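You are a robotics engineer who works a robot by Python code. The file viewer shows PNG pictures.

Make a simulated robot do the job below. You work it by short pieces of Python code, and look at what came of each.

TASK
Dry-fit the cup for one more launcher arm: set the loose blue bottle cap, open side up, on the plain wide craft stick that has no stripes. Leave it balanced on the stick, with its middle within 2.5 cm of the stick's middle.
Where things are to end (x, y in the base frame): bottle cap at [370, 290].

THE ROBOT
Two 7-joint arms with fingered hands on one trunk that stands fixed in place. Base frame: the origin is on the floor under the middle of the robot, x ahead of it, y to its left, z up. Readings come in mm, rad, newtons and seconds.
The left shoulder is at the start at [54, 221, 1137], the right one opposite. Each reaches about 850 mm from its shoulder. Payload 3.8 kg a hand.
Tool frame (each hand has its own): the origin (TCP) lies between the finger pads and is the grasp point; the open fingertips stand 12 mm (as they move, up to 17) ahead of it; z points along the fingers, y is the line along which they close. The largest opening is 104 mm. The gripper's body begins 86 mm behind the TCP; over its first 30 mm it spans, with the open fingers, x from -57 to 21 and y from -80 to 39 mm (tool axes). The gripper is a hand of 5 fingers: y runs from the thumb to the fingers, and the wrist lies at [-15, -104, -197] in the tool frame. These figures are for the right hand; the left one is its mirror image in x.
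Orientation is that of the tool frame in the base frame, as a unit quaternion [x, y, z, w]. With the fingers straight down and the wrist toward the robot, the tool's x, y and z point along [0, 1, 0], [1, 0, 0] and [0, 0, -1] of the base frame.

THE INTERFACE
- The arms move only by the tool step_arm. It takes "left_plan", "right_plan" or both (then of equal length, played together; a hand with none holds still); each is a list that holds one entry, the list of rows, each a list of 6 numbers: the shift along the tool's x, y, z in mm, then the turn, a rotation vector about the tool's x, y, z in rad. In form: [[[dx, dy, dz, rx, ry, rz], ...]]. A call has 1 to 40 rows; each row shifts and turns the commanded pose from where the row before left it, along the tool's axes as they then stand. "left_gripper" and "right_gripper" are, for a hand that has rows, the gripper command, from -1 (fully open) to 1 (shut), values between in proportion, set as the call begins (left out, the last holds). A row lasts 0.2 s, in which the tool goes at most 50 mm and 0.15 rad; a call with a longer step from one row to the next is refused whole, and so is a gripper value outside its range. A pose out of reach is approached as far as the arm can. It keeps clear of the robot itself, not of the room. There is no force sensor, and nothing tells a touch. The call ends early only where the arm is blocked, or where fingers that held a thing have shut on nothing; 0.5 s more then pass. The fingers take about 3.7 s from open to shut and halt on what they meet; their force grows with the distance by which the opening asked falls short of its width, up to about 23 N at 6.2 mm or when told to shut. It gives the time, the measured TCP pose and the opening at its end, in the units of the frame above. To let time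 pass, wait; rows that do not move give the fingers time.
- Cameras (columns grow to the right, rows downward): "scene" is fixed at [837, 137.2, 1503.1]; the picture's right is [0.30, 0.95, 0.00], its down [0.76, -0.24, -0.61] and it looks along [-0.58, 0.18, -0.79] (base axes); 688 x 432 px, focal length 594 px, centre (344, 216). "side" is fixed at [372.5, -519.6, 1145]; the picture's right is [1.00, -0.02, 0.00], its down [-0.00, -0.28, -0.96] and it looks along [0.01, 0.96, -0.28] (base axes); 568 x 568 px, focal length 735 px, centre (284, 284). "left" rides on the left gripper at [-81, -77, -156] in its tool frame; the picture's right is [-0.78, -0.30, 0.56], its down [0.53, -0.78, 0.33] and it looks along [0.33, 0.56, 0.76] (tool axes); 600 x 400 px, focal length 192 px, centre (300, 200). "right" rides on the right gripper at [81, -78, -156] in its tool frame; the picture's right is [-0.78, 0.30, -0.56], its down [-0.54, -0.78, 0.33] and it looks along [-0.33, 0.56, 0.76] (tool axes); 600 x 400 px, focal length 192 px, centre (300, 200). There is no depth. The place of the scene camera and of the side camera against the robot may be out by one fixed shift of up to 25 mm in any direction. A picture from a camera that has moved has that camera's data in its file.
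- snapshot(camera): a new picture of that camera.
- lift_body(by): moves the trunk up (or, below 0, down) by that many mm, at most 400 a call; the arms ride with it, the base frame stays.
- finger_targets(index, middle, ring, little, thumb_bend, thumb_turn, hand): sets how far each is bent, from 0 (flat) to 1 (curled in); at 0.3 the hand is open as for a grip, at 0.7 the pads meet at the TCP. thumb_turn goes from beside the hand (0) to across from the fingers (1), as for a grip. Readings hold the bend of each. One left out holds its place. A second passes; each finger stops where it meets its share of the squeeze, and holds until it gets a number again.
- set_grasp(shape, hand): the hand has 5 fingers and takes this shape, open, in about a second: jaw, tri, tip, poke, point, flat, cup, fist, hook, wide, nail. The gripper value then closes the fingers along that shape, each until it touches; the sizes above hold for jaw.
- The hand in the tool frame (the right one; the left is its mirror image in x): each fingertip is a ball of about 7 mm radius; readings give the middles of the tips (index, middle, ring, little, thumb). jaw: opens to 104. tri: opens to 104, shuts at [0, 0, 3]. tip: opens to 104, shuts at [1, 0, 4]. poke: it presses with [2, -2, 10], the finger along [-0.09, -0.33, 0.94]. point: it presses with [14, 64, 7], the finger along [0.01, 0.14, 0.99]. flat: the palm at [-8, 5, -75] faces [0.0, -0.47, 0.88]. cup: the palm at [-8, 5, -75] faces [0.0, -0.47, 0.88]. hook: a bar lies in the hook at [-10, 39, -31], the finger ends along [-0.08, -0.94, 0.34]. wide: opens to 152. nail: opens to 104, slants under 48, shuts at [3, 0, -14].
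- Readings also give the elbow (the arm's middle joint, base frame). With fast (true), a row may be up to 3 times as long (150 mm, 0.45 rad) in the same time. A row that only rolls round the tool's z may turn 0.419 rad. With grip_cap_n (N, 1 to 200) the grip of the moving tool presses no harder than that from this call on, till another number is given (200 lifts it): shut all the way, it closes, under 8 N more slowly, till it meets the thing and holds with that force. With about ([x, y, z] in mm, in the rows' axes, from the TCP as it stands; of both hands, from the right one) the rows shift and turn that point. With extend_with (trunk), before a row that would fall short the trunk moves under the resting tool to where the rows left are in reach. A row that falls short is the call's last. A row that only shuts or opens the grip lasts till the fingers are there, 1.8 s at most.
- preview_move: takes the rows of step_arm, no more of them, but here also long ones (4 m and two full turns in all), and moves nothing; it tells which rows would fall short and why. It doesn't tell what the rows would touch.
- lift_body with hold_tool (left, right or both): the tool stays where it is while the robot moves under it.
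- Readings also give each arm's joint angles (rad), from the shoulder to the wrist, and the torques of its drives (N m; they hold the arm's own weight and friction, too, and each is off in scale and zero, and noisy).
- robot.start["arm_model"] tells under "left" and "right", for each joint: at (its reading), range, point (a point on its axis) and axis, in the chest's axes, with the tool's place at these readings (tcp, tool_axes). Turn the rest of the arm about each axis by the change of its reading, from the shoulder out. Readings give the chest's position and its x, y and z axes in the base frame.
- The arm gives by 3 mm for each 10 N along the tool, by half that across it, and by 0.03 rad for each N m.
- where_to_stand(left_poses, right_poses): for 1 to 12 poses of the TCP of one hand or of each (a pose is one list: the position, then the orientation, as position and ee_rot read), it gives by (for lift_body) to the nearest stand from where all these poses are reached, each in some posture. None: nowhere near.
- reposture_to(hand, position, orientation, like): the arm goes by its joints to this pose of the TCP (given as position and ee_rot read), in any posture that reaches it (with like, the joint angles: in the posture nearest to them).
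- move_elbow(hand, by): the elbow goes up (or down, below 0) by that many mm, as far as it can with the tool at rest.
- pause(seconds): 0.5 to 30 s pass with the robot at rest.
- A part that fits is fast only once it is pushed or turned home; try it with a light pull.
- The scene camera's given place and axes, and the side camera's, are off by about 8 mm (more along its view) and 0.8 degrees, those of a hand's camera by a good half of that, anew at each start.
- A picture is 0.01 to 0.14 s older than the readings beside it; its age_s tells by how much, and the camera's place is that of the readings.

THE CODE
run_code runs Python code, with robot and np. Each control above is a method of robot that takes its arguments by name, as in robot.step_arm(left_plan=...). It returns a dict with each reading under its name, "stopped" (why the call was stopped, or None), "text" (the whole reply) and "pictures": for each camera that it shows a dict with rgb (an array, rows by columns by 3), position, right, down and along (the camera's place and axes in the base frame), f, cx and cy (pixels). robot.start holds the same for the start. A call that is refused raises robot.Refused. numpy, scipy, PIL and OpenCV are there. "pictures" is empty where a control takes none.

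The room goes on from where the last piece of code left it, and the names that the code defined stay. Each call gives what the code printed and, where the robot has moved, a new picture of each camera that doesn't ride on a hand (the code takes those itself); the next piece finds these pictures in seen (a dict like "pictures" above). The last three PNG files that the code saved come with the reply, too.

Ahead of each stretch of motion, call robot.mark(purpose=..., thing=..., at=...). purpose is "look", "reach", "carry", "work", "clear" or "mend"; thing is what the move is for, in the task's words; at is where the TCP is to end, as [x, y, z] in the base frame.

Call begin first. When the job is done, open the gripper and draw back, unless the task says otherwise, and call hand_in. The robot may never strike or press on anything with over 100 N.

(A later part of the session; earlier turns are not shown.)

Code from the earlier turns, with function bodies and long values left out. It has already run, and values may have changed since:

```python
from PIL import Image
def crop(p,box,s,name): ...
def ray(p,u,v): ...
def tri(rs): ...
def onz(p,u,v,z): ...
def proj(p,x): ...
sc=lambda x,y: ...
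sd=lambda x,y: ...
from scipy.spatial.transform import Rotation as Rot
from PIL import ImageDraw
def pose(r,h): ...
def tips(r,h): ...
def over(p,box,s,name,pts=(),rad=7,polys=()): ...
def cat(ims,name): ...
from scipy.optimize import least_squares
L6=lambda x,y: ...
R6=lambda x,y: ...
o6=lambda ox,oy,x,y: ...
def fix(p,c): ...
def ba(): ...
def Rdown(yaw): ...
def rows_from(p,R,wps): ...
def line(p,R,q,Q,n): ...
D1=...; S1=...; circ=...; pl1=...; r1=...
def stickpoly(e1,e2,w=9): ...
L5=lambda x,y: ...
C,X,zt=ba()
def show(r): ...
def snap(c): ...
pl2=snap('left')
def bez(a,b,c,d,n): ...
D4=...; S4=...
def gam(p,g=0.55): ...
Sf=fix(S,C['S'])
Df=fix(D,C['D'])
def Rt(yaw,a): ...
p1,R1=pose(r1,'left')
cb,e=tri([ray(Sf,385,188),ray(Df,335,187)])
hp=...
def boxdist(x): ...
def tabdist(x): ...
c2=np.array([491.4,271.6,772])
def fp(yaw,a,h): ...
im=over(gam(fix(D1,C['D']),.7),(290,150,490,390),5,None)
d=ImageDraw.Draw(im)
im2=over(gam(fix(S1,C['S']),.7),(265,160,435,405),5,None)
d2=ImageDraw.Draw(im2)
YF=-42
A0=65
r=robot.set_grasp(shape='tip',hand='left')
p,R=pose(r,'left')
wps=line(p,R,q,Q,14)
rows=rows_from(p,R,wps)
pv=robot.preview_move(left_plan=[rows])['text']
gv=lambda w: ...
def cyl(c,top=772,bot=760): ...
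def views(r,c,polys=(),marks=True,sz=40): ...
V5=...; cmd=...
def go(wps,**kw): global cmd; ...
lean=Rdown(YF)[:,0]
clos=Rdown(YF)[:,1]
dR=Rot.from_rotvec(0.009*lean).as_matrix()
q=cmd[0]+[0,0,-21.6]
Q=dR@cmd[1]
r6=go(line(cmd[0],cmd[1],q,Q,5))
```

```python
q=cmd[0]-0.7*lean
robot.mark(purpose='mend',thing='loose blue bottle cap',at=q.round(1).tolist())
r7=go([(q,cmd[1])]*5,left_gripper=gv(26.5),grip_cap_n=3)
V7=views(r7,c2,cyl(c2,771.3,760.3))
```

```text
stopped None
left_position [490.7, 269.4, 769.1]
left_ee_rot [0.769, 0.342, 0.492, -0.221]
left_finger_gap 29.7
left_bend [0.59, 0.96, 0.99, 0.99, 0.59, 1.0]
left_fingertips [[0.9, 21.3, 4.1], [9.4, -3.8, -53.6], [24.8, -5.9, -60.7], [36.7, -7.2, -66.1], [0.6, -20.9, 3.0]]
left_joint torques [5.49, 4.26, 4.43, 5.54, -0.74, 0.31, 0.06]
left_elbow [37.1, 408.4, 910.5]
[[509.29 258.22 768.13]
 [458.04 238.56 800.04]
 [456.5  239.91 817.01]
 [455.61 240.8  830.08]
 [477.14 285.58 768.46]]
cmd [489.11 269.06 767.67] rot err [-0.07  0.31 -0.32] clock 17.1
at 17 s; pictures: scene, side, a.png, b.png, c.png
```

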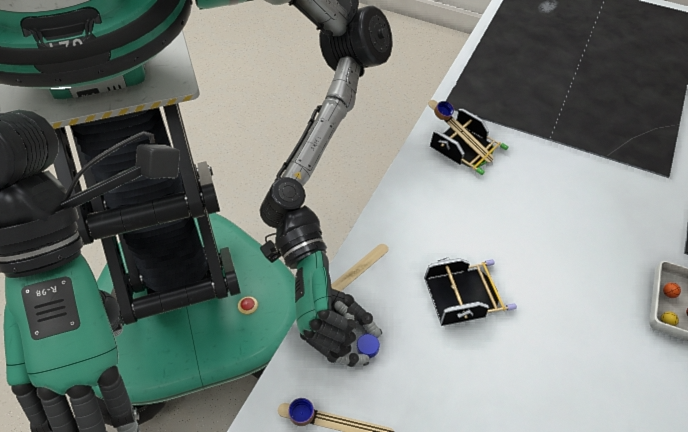

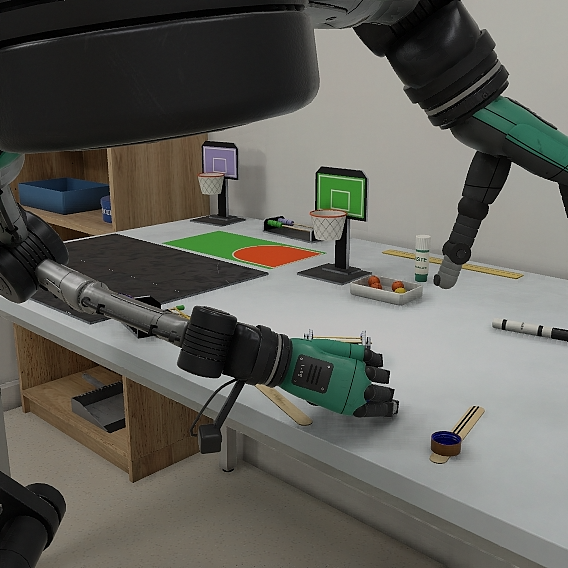

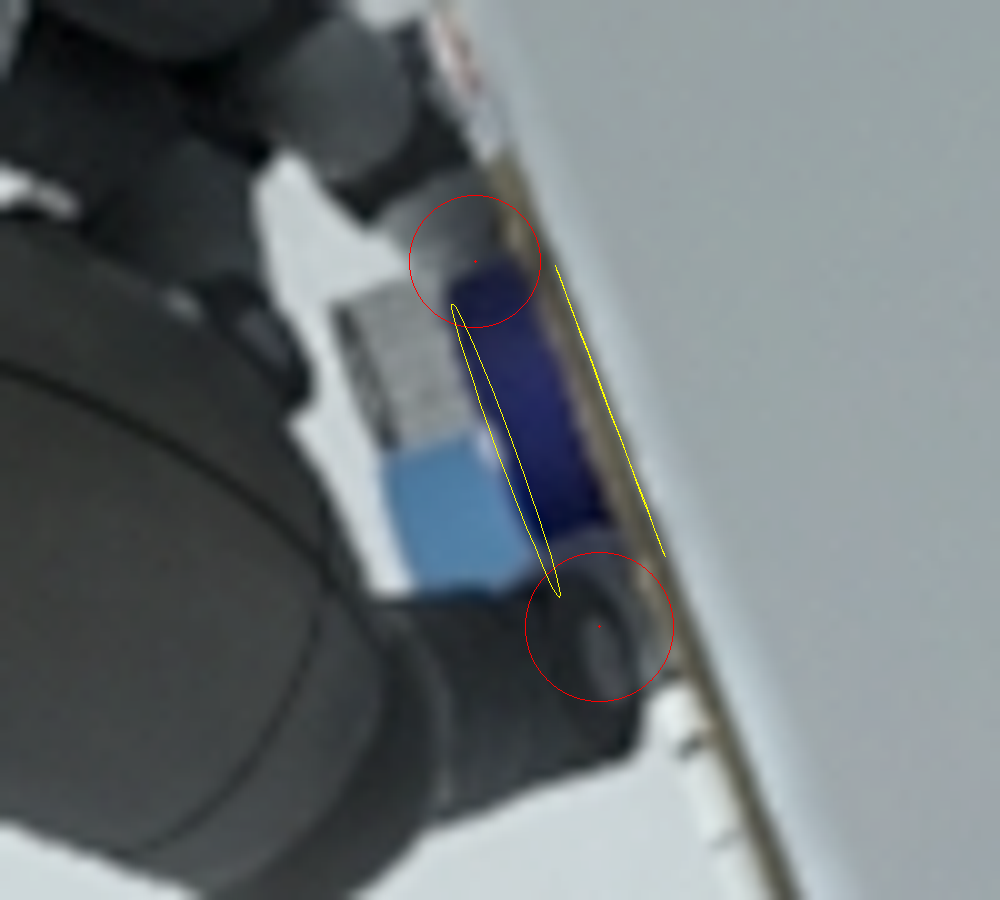

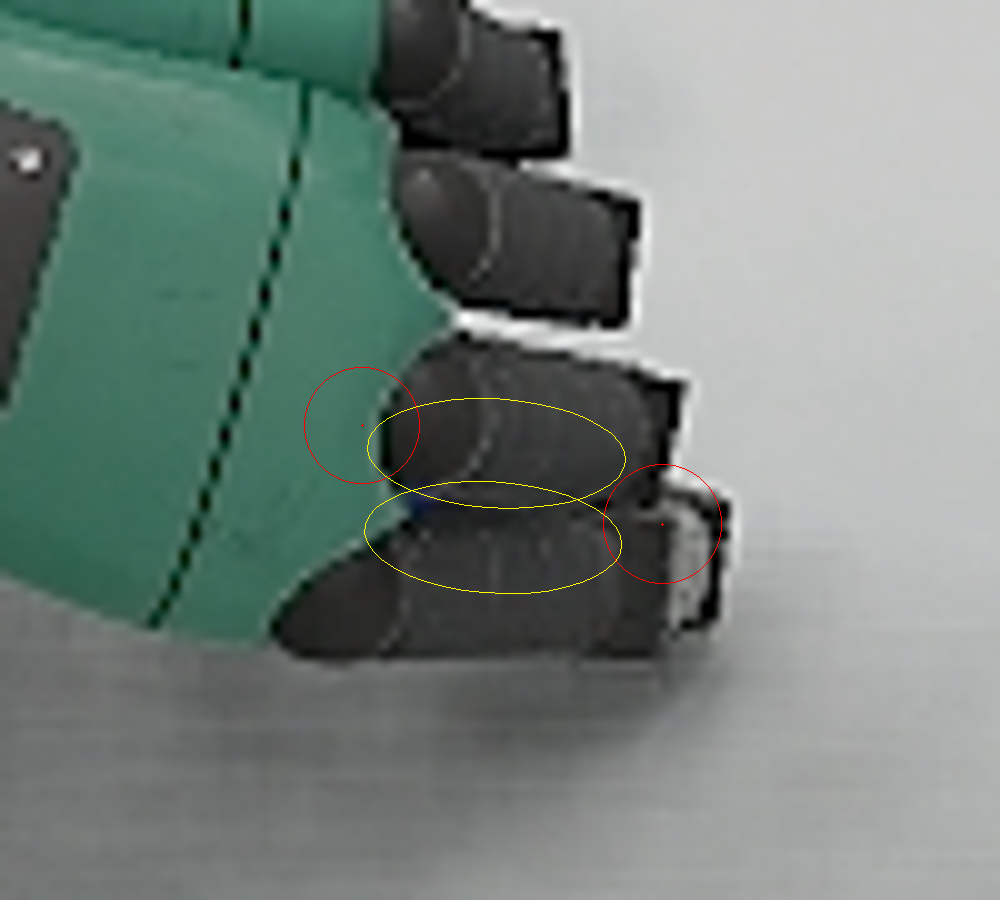

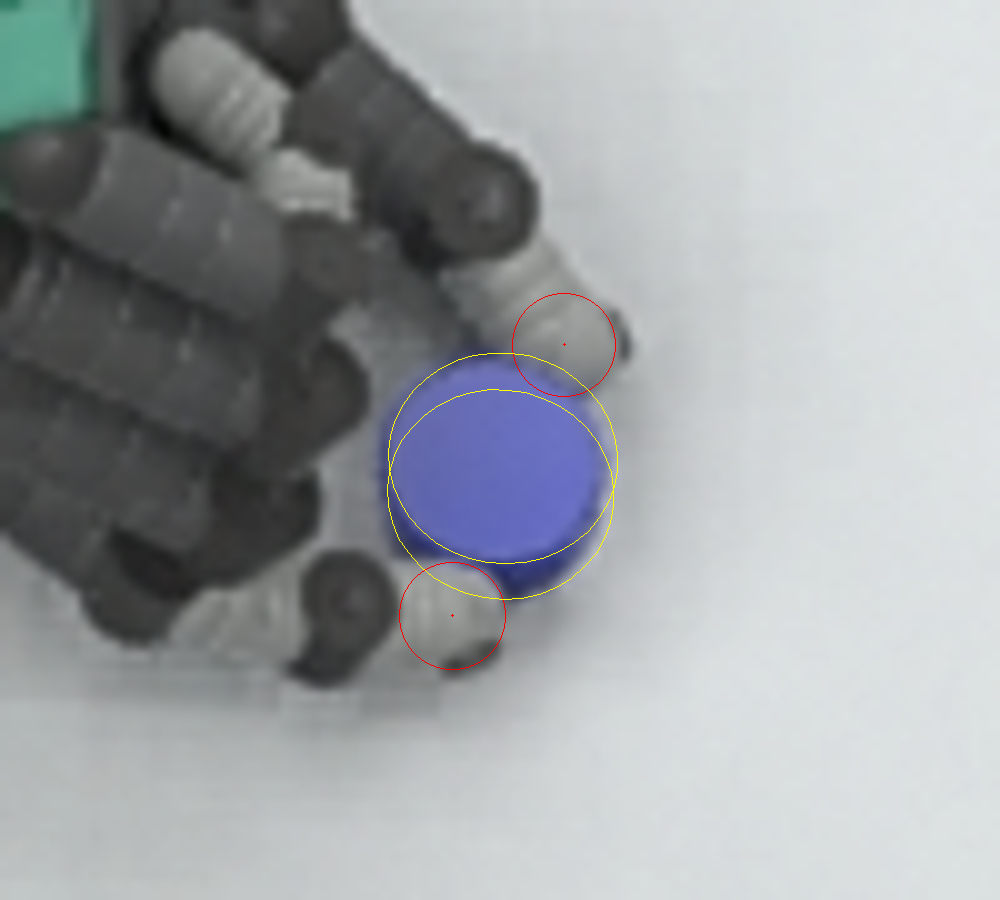

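```python
PA=np.array([0.7,0,3.5])
ax0=cmd[0]+cmd[1]@PA;print(ax0)
def fq(a,xy,z,yaw=None):
    Q=Rt(YF if yaw is None else yaw,a);return np.array([xy[0],xy[1],z])-Q@PA,Q
wps=[fq(65-th,ax0,760.3+h) for th,h in [(0,9),(3,12),(9,14.5),(16,16),(24,17.5),(30,18)]]
robot.mark(purpose='mend',thing='loose blue bottle cap',at=wps[-1][0].round(1).tolist())
r8=go(wps)
V8=views(r8,c2+[0,0,5],marks=False)
```

```text
[491.43 271.64 766.82]
stopped None
left_position [490.7, 270.4, 781.8]
left_ee_rot [0.87, 0.389, 0.276, -0.123]
left_finger_gap 29.7
left_bend [0.59, 0.96, 0.99, 0.99, 0.59, 1.0]
left_fingertips [[0.9, 21.3, 4.1], [9.4, -3.8, -53.6], [24.8, -5.9, -60.7], [36.7, -7.2, -66.1], [0.6, -20.9, 3.0]]
left_joint torques [7.44, 6.59, 6.01, 4.04, -0.41, 0.62, 0.01]
left_elbow [74.2, 451.3, 956.1]
[[508.64 258.5  778.98]
 [472.37 255.67 831.02]
 [476.46 263.41 845.7 ]
 [479.9  269.21 856.97]
 [476.61 285.99 779.68]]
cmd [489.7  269.72 780.77] rot err [ 0.06  0.18 -0.16] clock 18.7
at 19 s; pictures: scene, side, a.png, b.png, c.png
```

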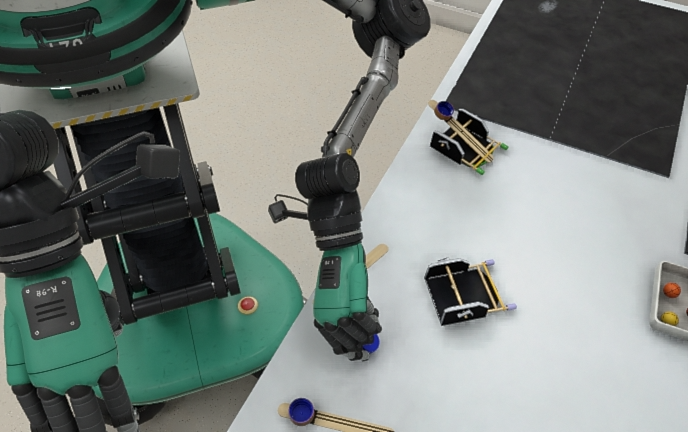

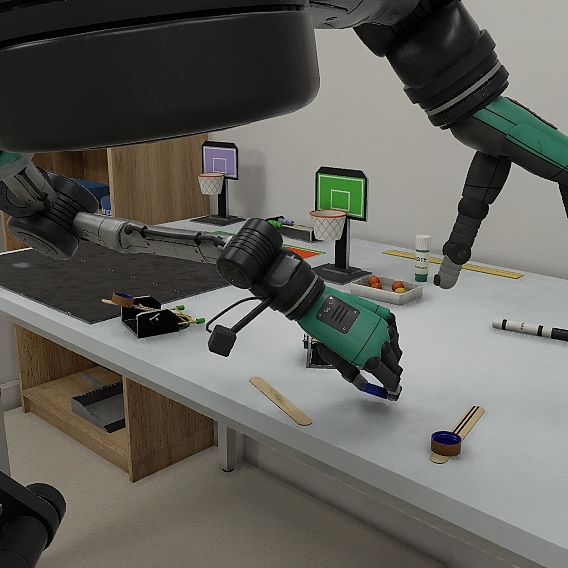

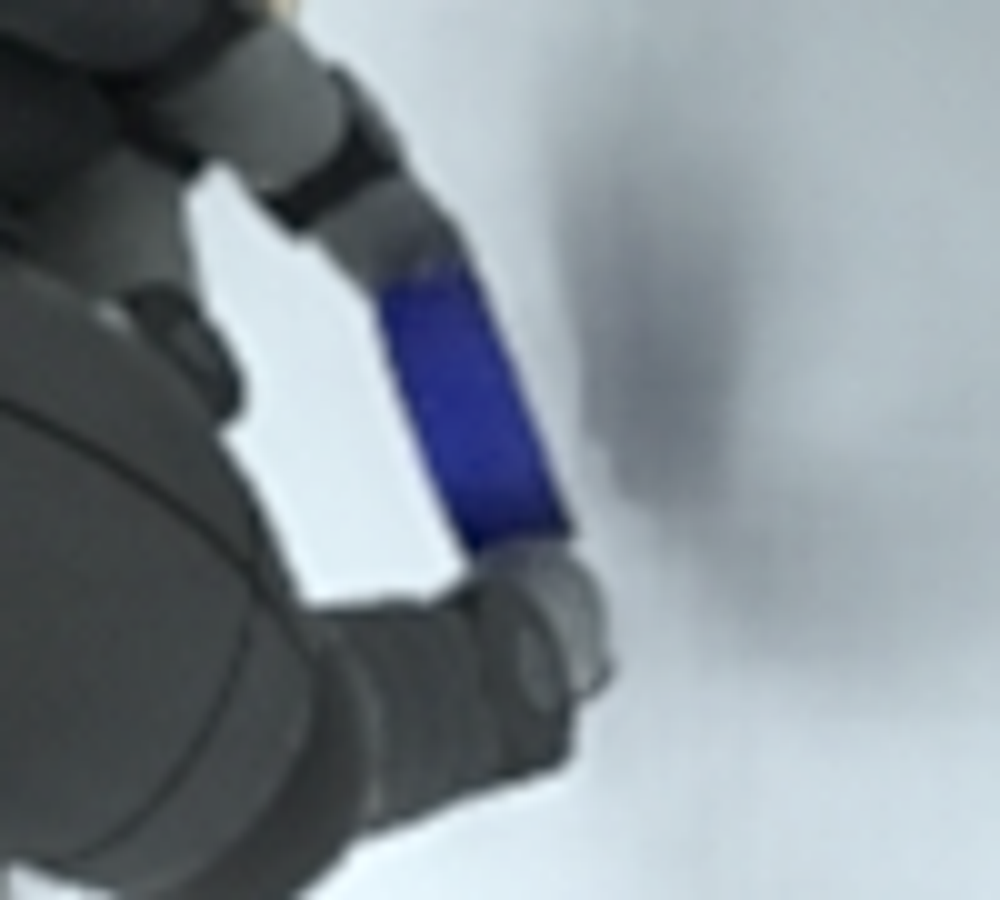

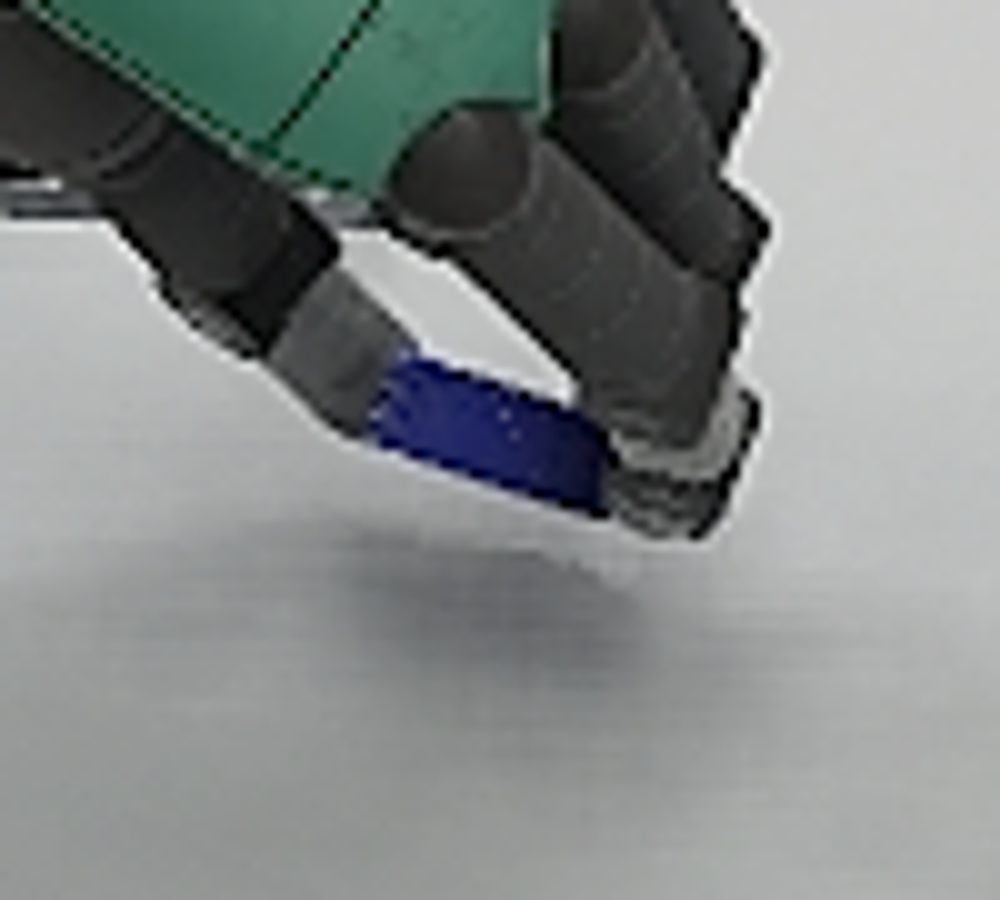

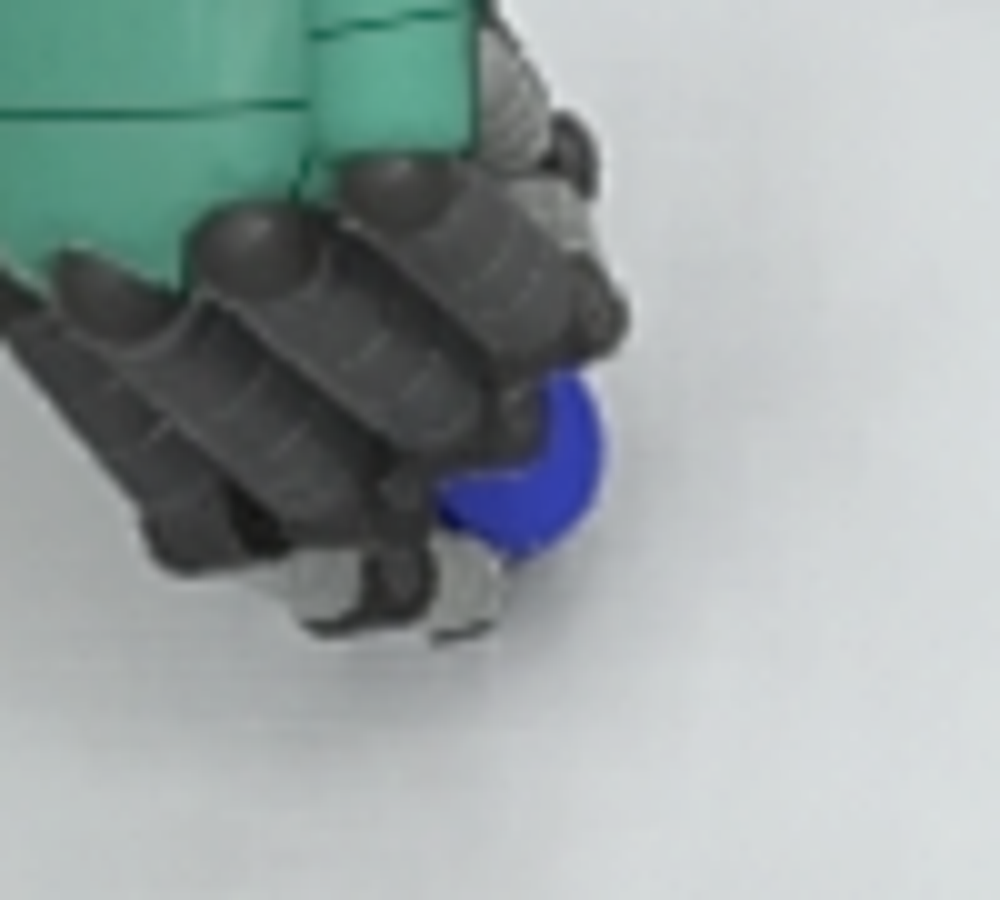

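```python
wps=[fq(65-th,ax0,760.3+h) for th,h in [(34,18),(41,18),(49,18),(57,18),(65,18),(73,17.5),(80,16.5),(86,15.5),(90,14.5)]]
robot.mark(purpose='mend',thing='loose blue bottle cap',at=wps[-1][0].round(1).tolist())
r9=go(wps)
V9=views(r9,c2+[0,0,5],marks=False)
```

```text
stopped None
left_position [492.8, 272.8, 778.9]
left_ee_rot [0.893, 0.396, -0.196, 0.087]
left_finger_gap 29.7
left_bend [0.59, 0.96, 0.99, 0.99, 0.59, 1.0]
left_fingertips [[0.9, 21.3, 4.1], [9.4, -3.8, -53.6], [24.8, -5.9, -60.7], [36.7, -7.2, -66.1], [0.6, -20.9, 3.0]]
left_joint torques [11.59, 7.35, 6.25, 3.56, 0.74, 0.26, 0.05]
left_elbow [149.8, 437.1, 961.6]
[[507.98 257.83 774.8 ]
 [510.78 298.32 823.63]
 [520.61 312.3  823.63]
 [528.42 322.86 823.55]
 [476.83 286.3  775.92]]
cmd [491.99 272.27 778.27] rot err [0.06 0.24 0.16] clock 20.9
at 21 s; pictures: scene, side, a.png, b.png, c.png
```

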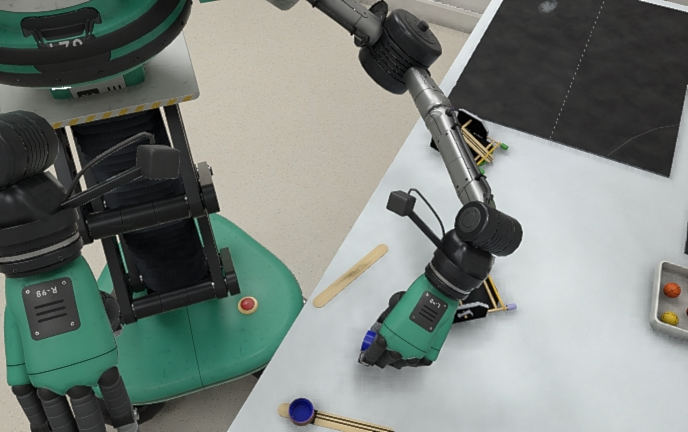

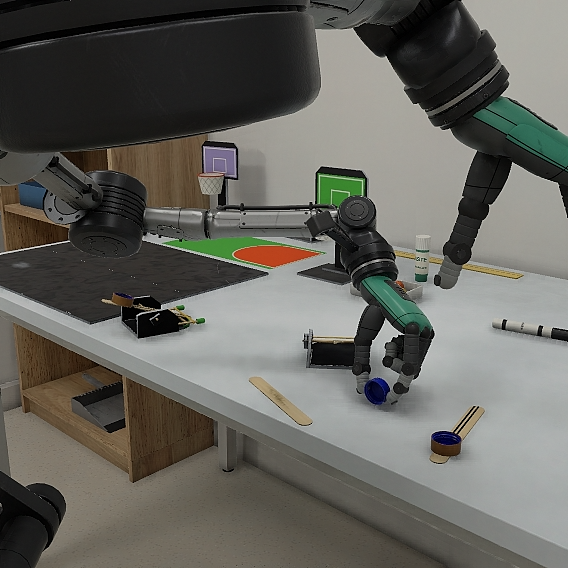

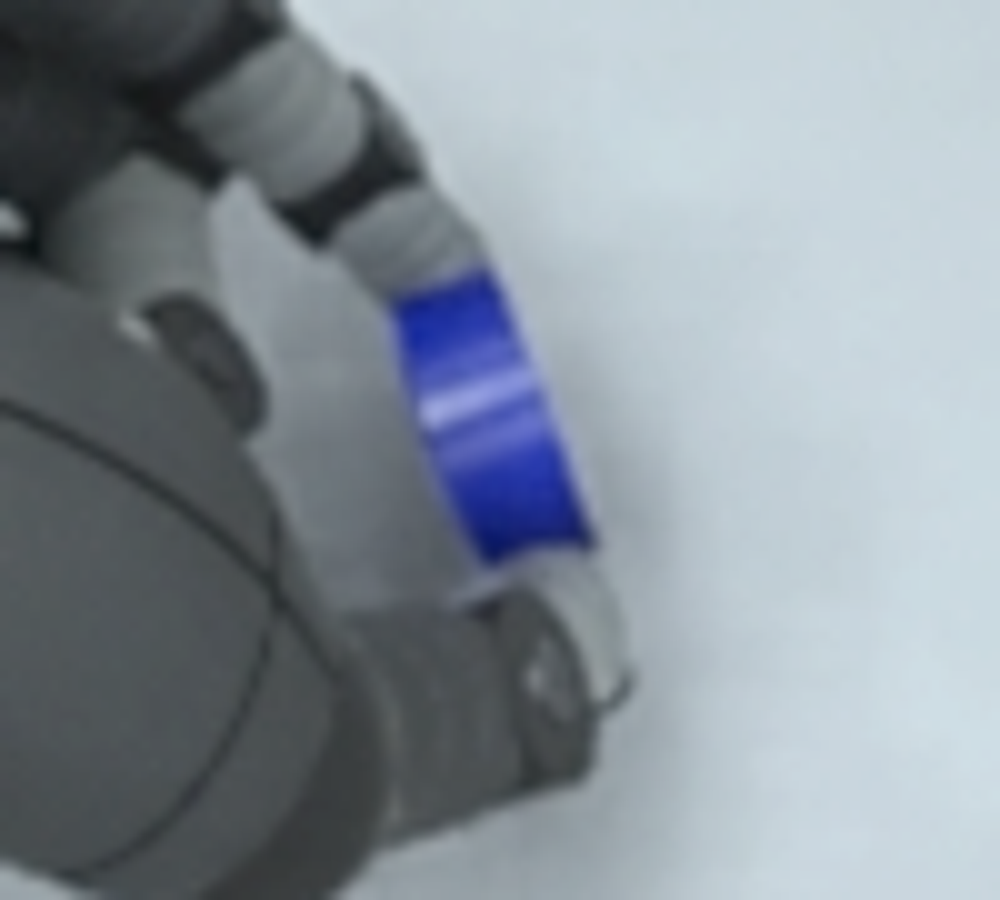

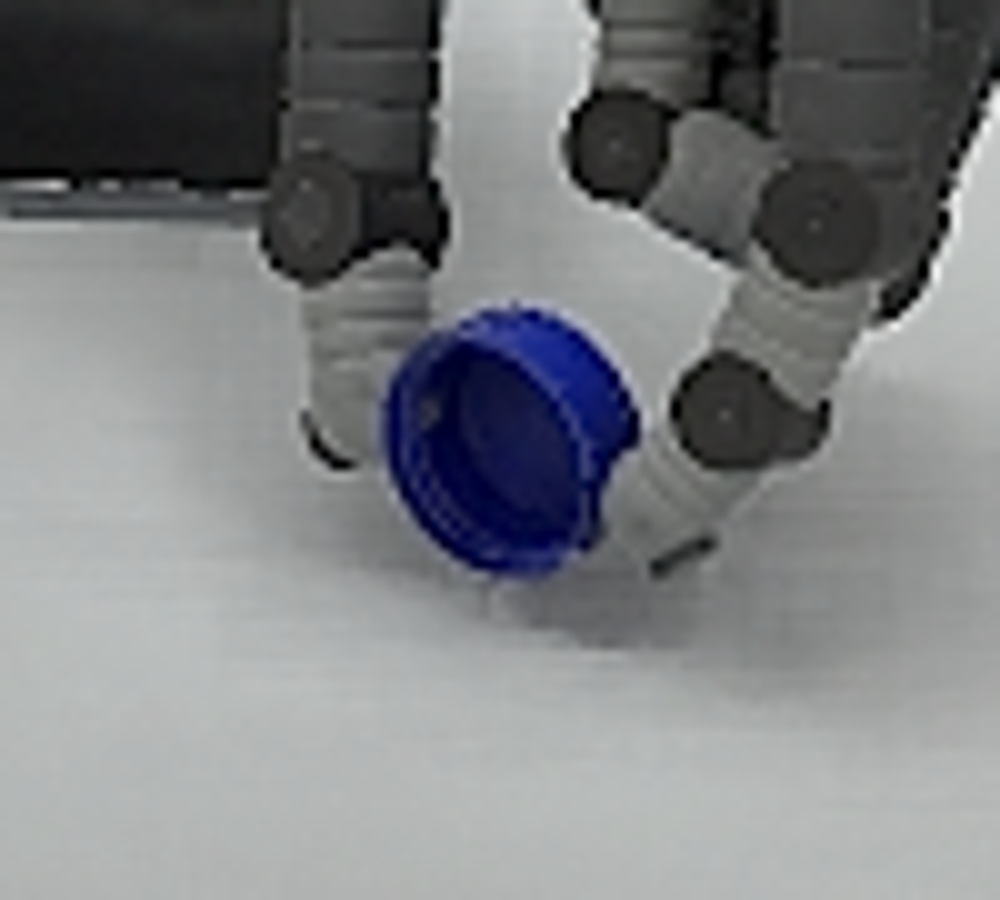

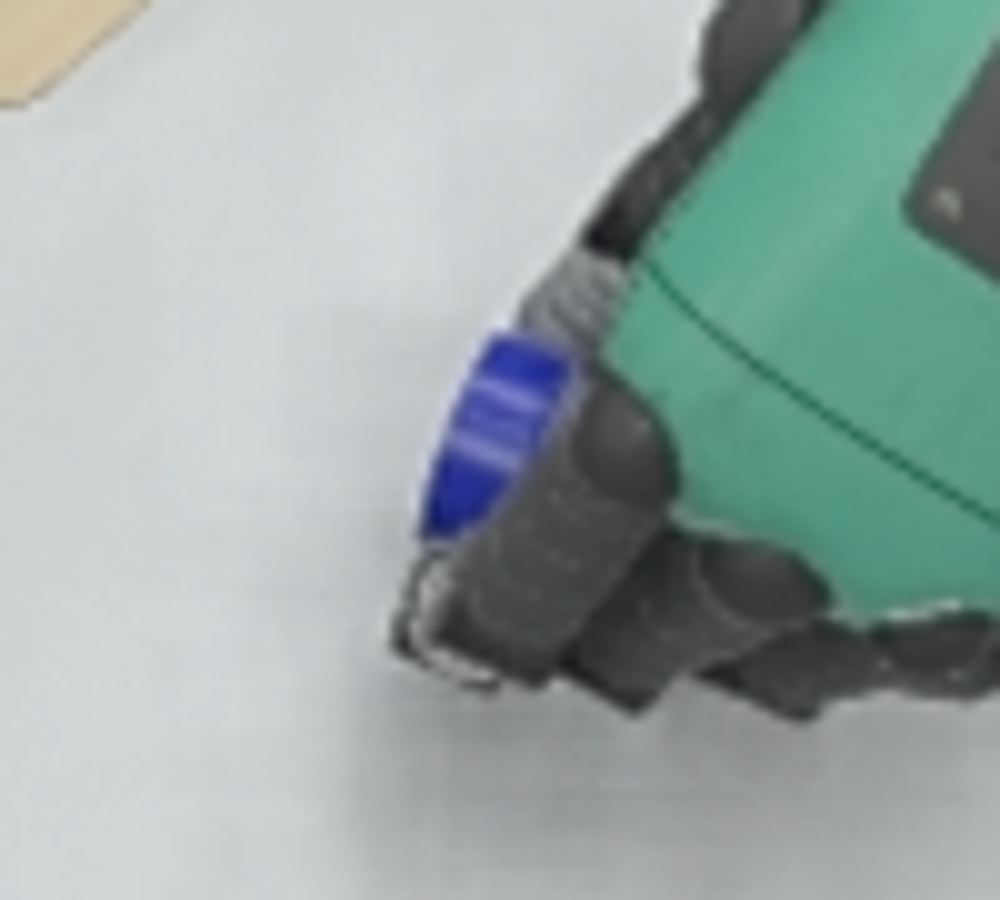

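```python
import cv2
from scipy.spatial import ConvexHull
def contour(p,c,w=24,s=8):
    u=proj(p,c).round().astype(int);box=(int(u[0]-w),int(u[1]-w),int(u[0]+w),int(u[1]+w))
    im=np.array(Image.fromarray(p['rgb']).crop(box).resize((2*w*s,2*w*s),Image.BICUBIC)).astype(float)
    m=((im[...,2]-im[...,1])/(im[...,2]+5)>0.28).astype(np.uint8)
    cs,_=cv2.findContours(m,cv2.RETR_EXTERNAL,cv2.CHAIN_APPROX_NONE)
    pts=np.concatenate([k[:,0,:] for k in cs if cv2.contourArea(k)>800])
    return (pts[::6]+0.5)/s+box[:2]
def rings(c,n,rad=15,h=11):
    n=n/np.linalg.norm(n);a=np.cross(n,[0.3,0.5,0.8]);a/=np.linalg.norm(a);b=np.cross(n,a)
    return [[c+s*h/2*n+rad*(a*np.cos(t)+b*np.sin(t)) for t in np.linspace(0,2*np.pi,49)] for s in (1,-1)]
def sdist(p,pts,c,n,rad,h):
    U=np.array([proj(p,x) for rg in rings(c,n,rad,h) for x in rg]);eq=ConvexHull(U).equations
    return (pts@eq[:,:2].T+eq[:,2]).max(1)
def fitcap(vs,c0,n0,rad=15,h=11,free=False,wn=0.1):
    cs=[contour(v,c0) for v in vs]
    def res(x):
        n=n0+x[3:6]
        return np.r_[np.concatenate([sdist(v,k,x[:3],n,x[6],x[7]) for v,k in zip(vs,cs)]),x[3:6]/wn*0.3,(x[6:]-[rad,h])*(0.01 if free else 30),(x[:3]-c0)*0.05]
    s=least_squares(res,np.r_[c0,0,0,0,rad,h],loss='cauchy',f_scale=0.4,diff_step=None)
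    n=n0+s.x[3:6];return s.x[:3],n/np.linalg.norm(n),s.x[6:]
print('flat ref',fitcap([fix(D4,C['D']),fix(S4,C['S']),V5['left']],np.array([491.4,271.6,766]),np.array([0,0,1.]),free=True))
print('flat ref0',fitcap([Df,Sf,fix(pl1,C['L']),fix(pl2,C['L'])],np.array([534,251.8,766]),np.array([0,0,1.]),free=True))
c9=np.array([492.4,272,777.6])-2*lean
f9=fitcap([V9['side'],V9['left']],c9,-lean);print(f9,lean)
ims=[]
for k in V9:
    u=proj(V9[k],c9).round().astype(int);ims.append(over(gam(V9[k],.75),(int(u[0]-24),int(u[1]-24),int(u[0]+24),int(u[1]+24)),11,None,polys=rings(f9[0],f9[1])))
cat(ims,'a.png')
```

```text
flat ref (array([491.28, 271.77, 766.21]), array([ 0.  , -0.01,  1.  ]), array([14.82, 10.39]))
flat ref0 (array([534.26, 251.8 , 766.58]), array([-0.04, -0.07,  1.  ]), array([14.88,  9.31]))
(array([493.08, 270.13, 778.63]), array([-0.69, -0.72,  0.05]), array([15., 11.])) [0.67 0.74 0.  ]
at 21 s; pictures: a.png
```

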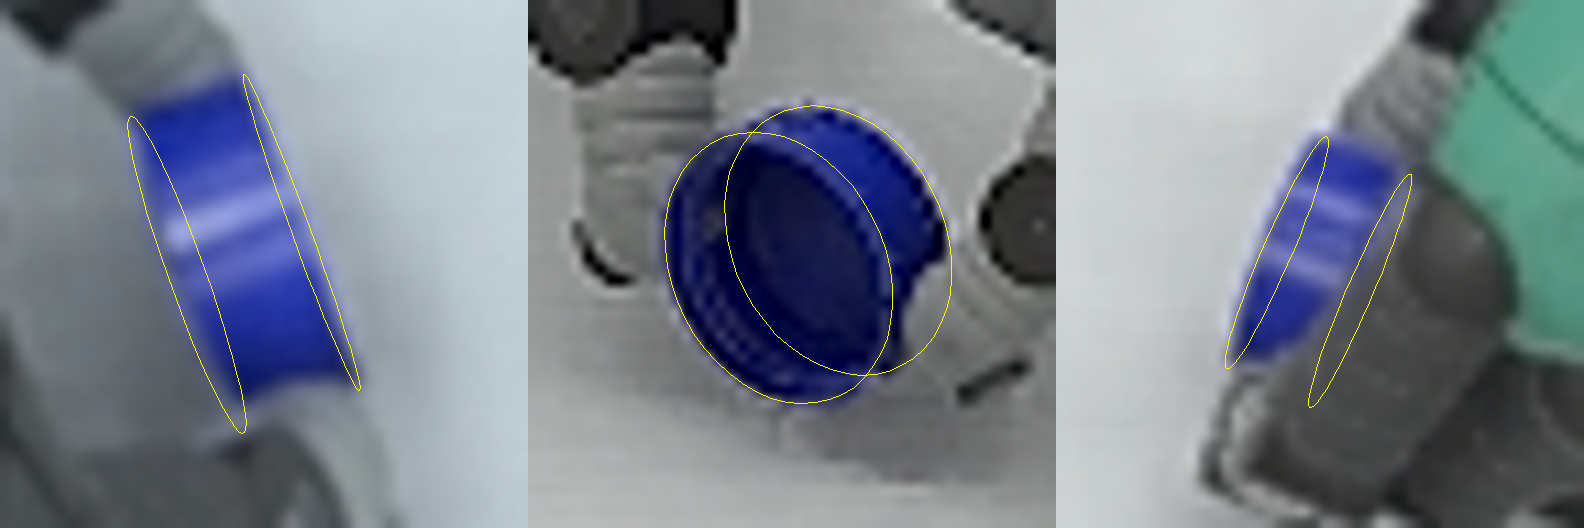

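```python
wps=[fq(-24.3,ax0,773.0),fq(-24,ax0,771.9)]
robot.mark(purpose='mend',thing='loose blue bottle cap',at=wps[-1][0].round(1).tolist())
r10=go(wps)
V10=views(r10,c2+[0,0,5],marks=False)
f10=fitcap([V10['side'],V10['left']],f9[0]-[0,0,2.8],-lean);print(f10)
if f10[0][2]<776.7:
    r11=go([cmd],left_gripper=gv(41))
    V11=views(r11,c2+[0,0,5],marks=False)
    f11=fitcap([V11['side'],V11['left']],f10[0],-lean);print(f11)
```

```text
stopped None
left_position [492.8, 273.0, 776.4]
left_ee_rot [0.895, 0.395, -0.189, 0.087]
left_finger_gap 29.7
left_bend [0.59, 0.96, 0.99, 0.99, 0.59, 1.0]
left_fingertips [[0.9, 21.3, 4.1], [9.4, -3.8, -53.6], [24.8, -5.9, -60.7], [36.7, -7.2, -66.1], [0.6, -20.9, 3.0]]
left_joint torques [10.74, 7.33, 6.68, 3.56, 0.69, 0.41, -0.02]
left_elbow [151.8, 433.4, 960.6]
[[508.01 258.02 772.43]
 [510.23 298.24 821.51]
 [520.09 312.19 821.72]
 [527.92 322.73 821.8 ]
 [476.9  286.55 773.28]]
cmd [491.95 272.22 775.38] rot err [-0.22 -0.01  0.42] clock 21.5
(array([492.98, 269.74, 776.7 ]), array([-0.69, -0.72,  0.04]), array([15., 11.]))
stopped None
left_position [492.7, 273.0, 776.3]
left_ee_rot [0.895, 0.395, -0.189, 0.087]
left_finger_gap 40.9
left_bend [0.54, 0.93, 0.95, 0.96, 0.54, 1.0]
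left_fingertips [[-0.4, 27.1, 3.8], [8.7, -3.4, -49.0], [24.5, -7.7, -55.7], [35.8, -8.0, -62.0], [-0.8, -28.1, 2.9]]
left_joint torques [11.29, 7.81, 6.52, 3.73, 0.73, 0.36, 0.0]
left_elbow [151.8, 433.4, 960.6]
[[511.47 253.34 773.17]
 [508.75 296.09 817.5 ]
 [517.12 311.68 817.16]
 [525.57 321.42 818.32]
 [470.64 290.49 773.8 ]]
cmd [491.95 272.22 775.38] rot err [-0.22 -0.01  0.42] clock 22.9
(array([492.26, 269.45, 774.76]), array([-0.69, -0.72,  0.05]), array([15., 11.]))
at 23 s; pictures: scene, side, a.png, b.png, c.png
```

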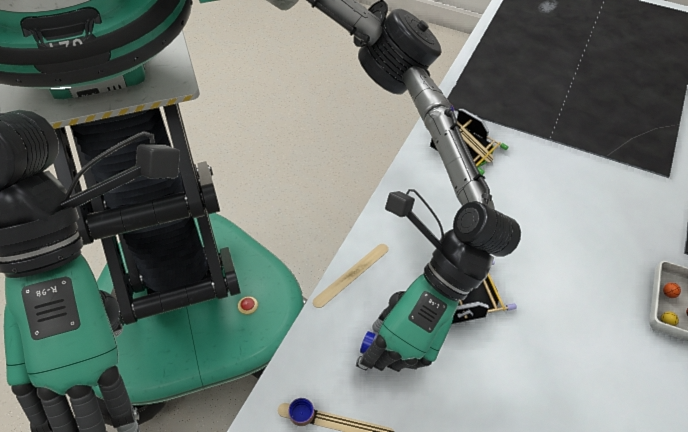

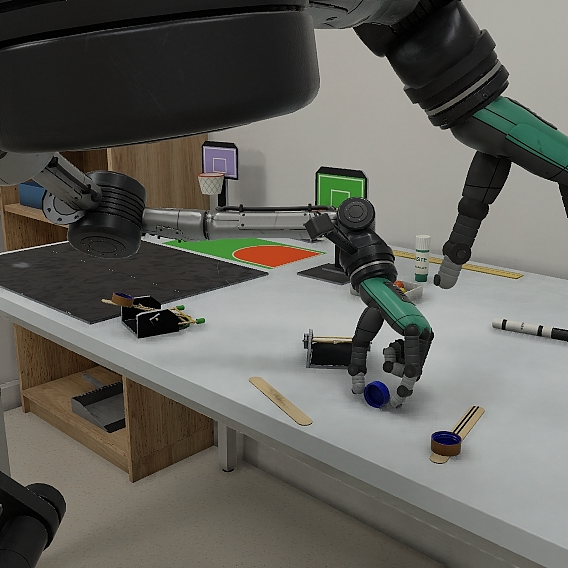

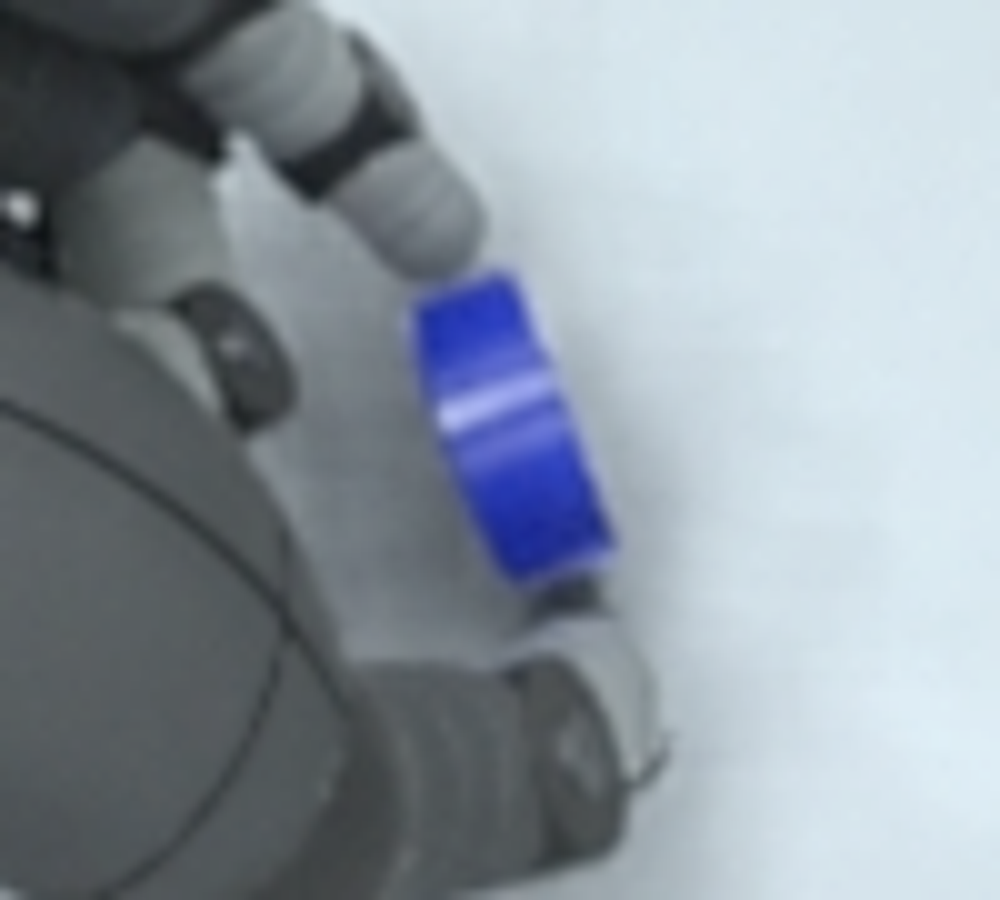

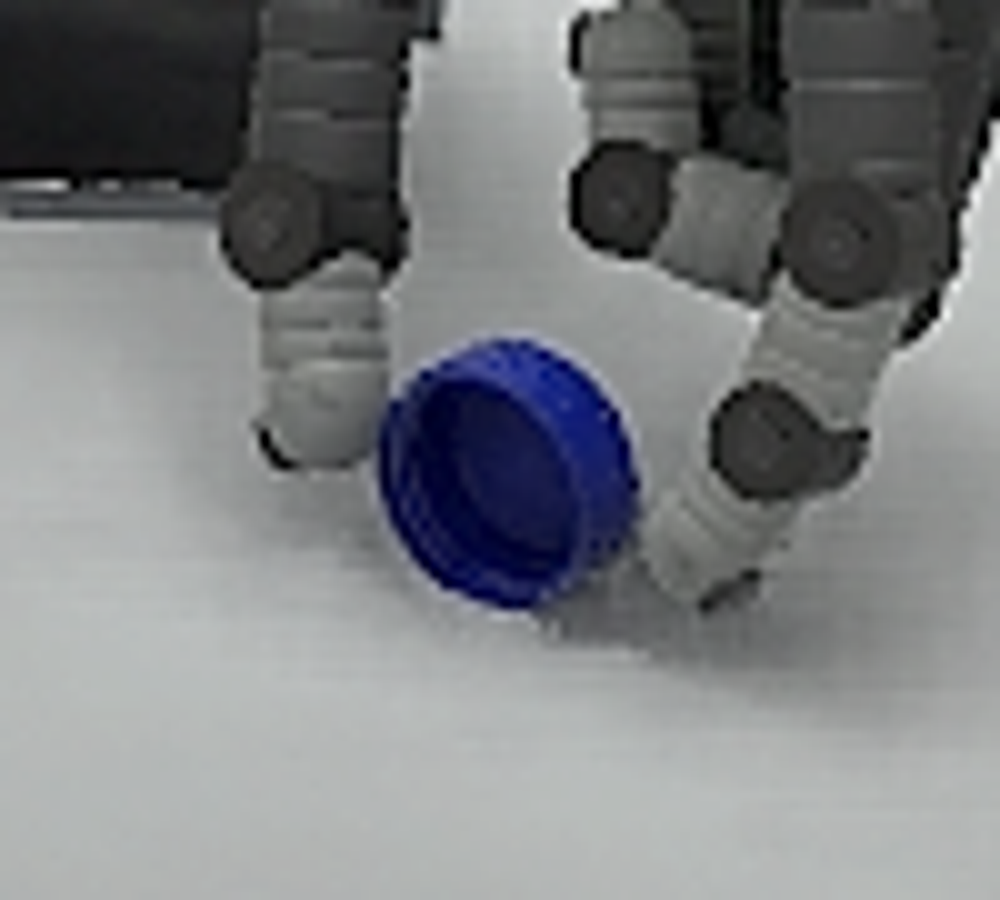

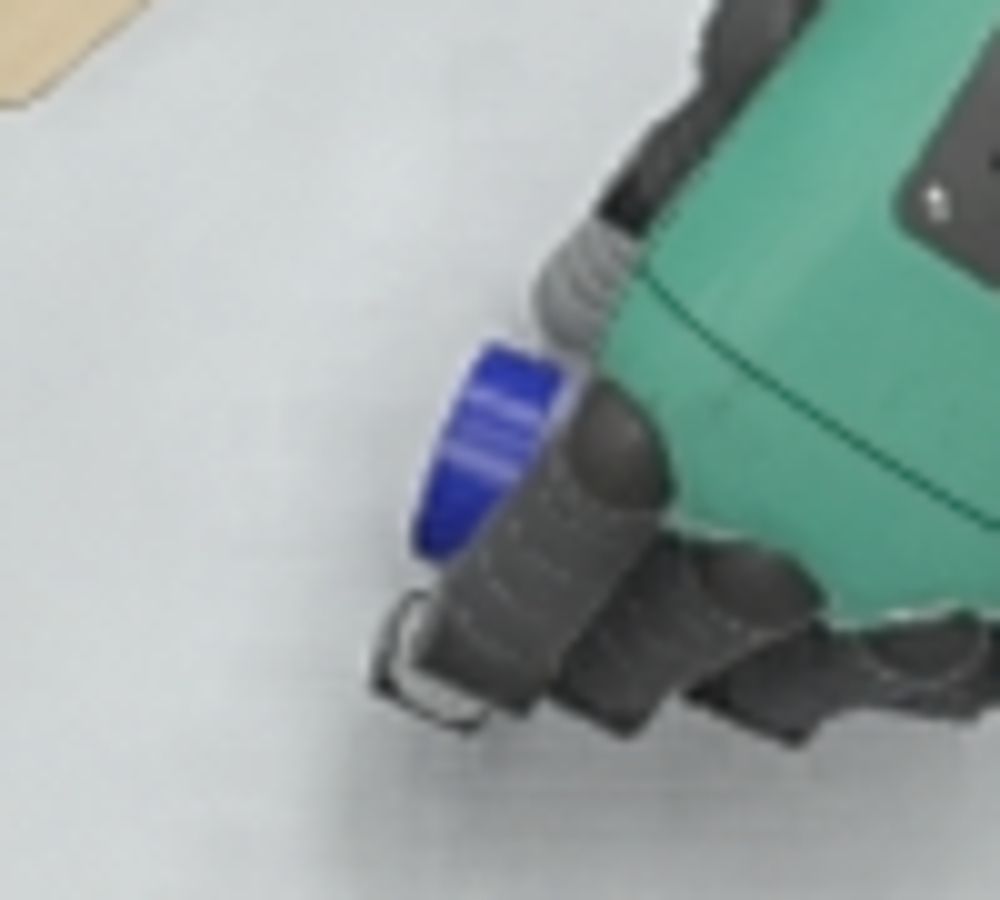

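```python
axa=cmd[0]+cmd[1]@PA;axb=np.array([490.9,269.1,774.0])
n=14;wps=[]
for i in range(1,n+1):
    t=i/n;s=0.45*t+0.55*t*t*(3-2*t);x=axa+(axb-axa)*min(1,2*s)
    wps.append(fq(-24+89*s,x,x[2]))
robot.mark(purpose='mend',thing='loose blue bottle cap',at=wps[-1][0].round(1).tolist())
r12=go(wps)
V12=views(r12,f11[0],polys=rings(f11[0],-lean))
f12=fitcap([V12['scene'],V12['left']],f11[0],-lean);print(f12)
```

```text
stopped None
left_position [490.1, 267.4, 775.7]
left_ee_rot [0.77, 0.343, 0.493, -0.215]
left_finger_gap 41.0
left_bend [0.54, 0.93, 0.95, 0.96, 0.54, 1.0]
left_fingertips [[-0.4, 27.1, 3.8], [8.9, -3.2, -46.7], [24.5, -7.7, -55.7], [35.8, -8.0, -62.0], [-0.8, -28.1, 2.9]]
left_joint torques [5.58, 3.99, 4.55, 5.27, -0.83, 0.36, 0.09]
left_elbow [41.2, 415.7, 920.6]
[[512.38 251.6  773.93]
 [461.64 241.1  803.43]
 [457.14 243.04 821.33]
 [456.21 242.6  834.23]
 [470.85 287.98 773.55]]
cmd [488.58 266.52 774.84] rot err [-0.39  0.08 -0.27] clock 26.2
(array([491.92, 268.98, 776.37]), array([-0.64, -0.77,  0.03]), array([14.99, 11.  ]))
at 26 s; pictures: scene, side, a.png, b.png, c.png
```

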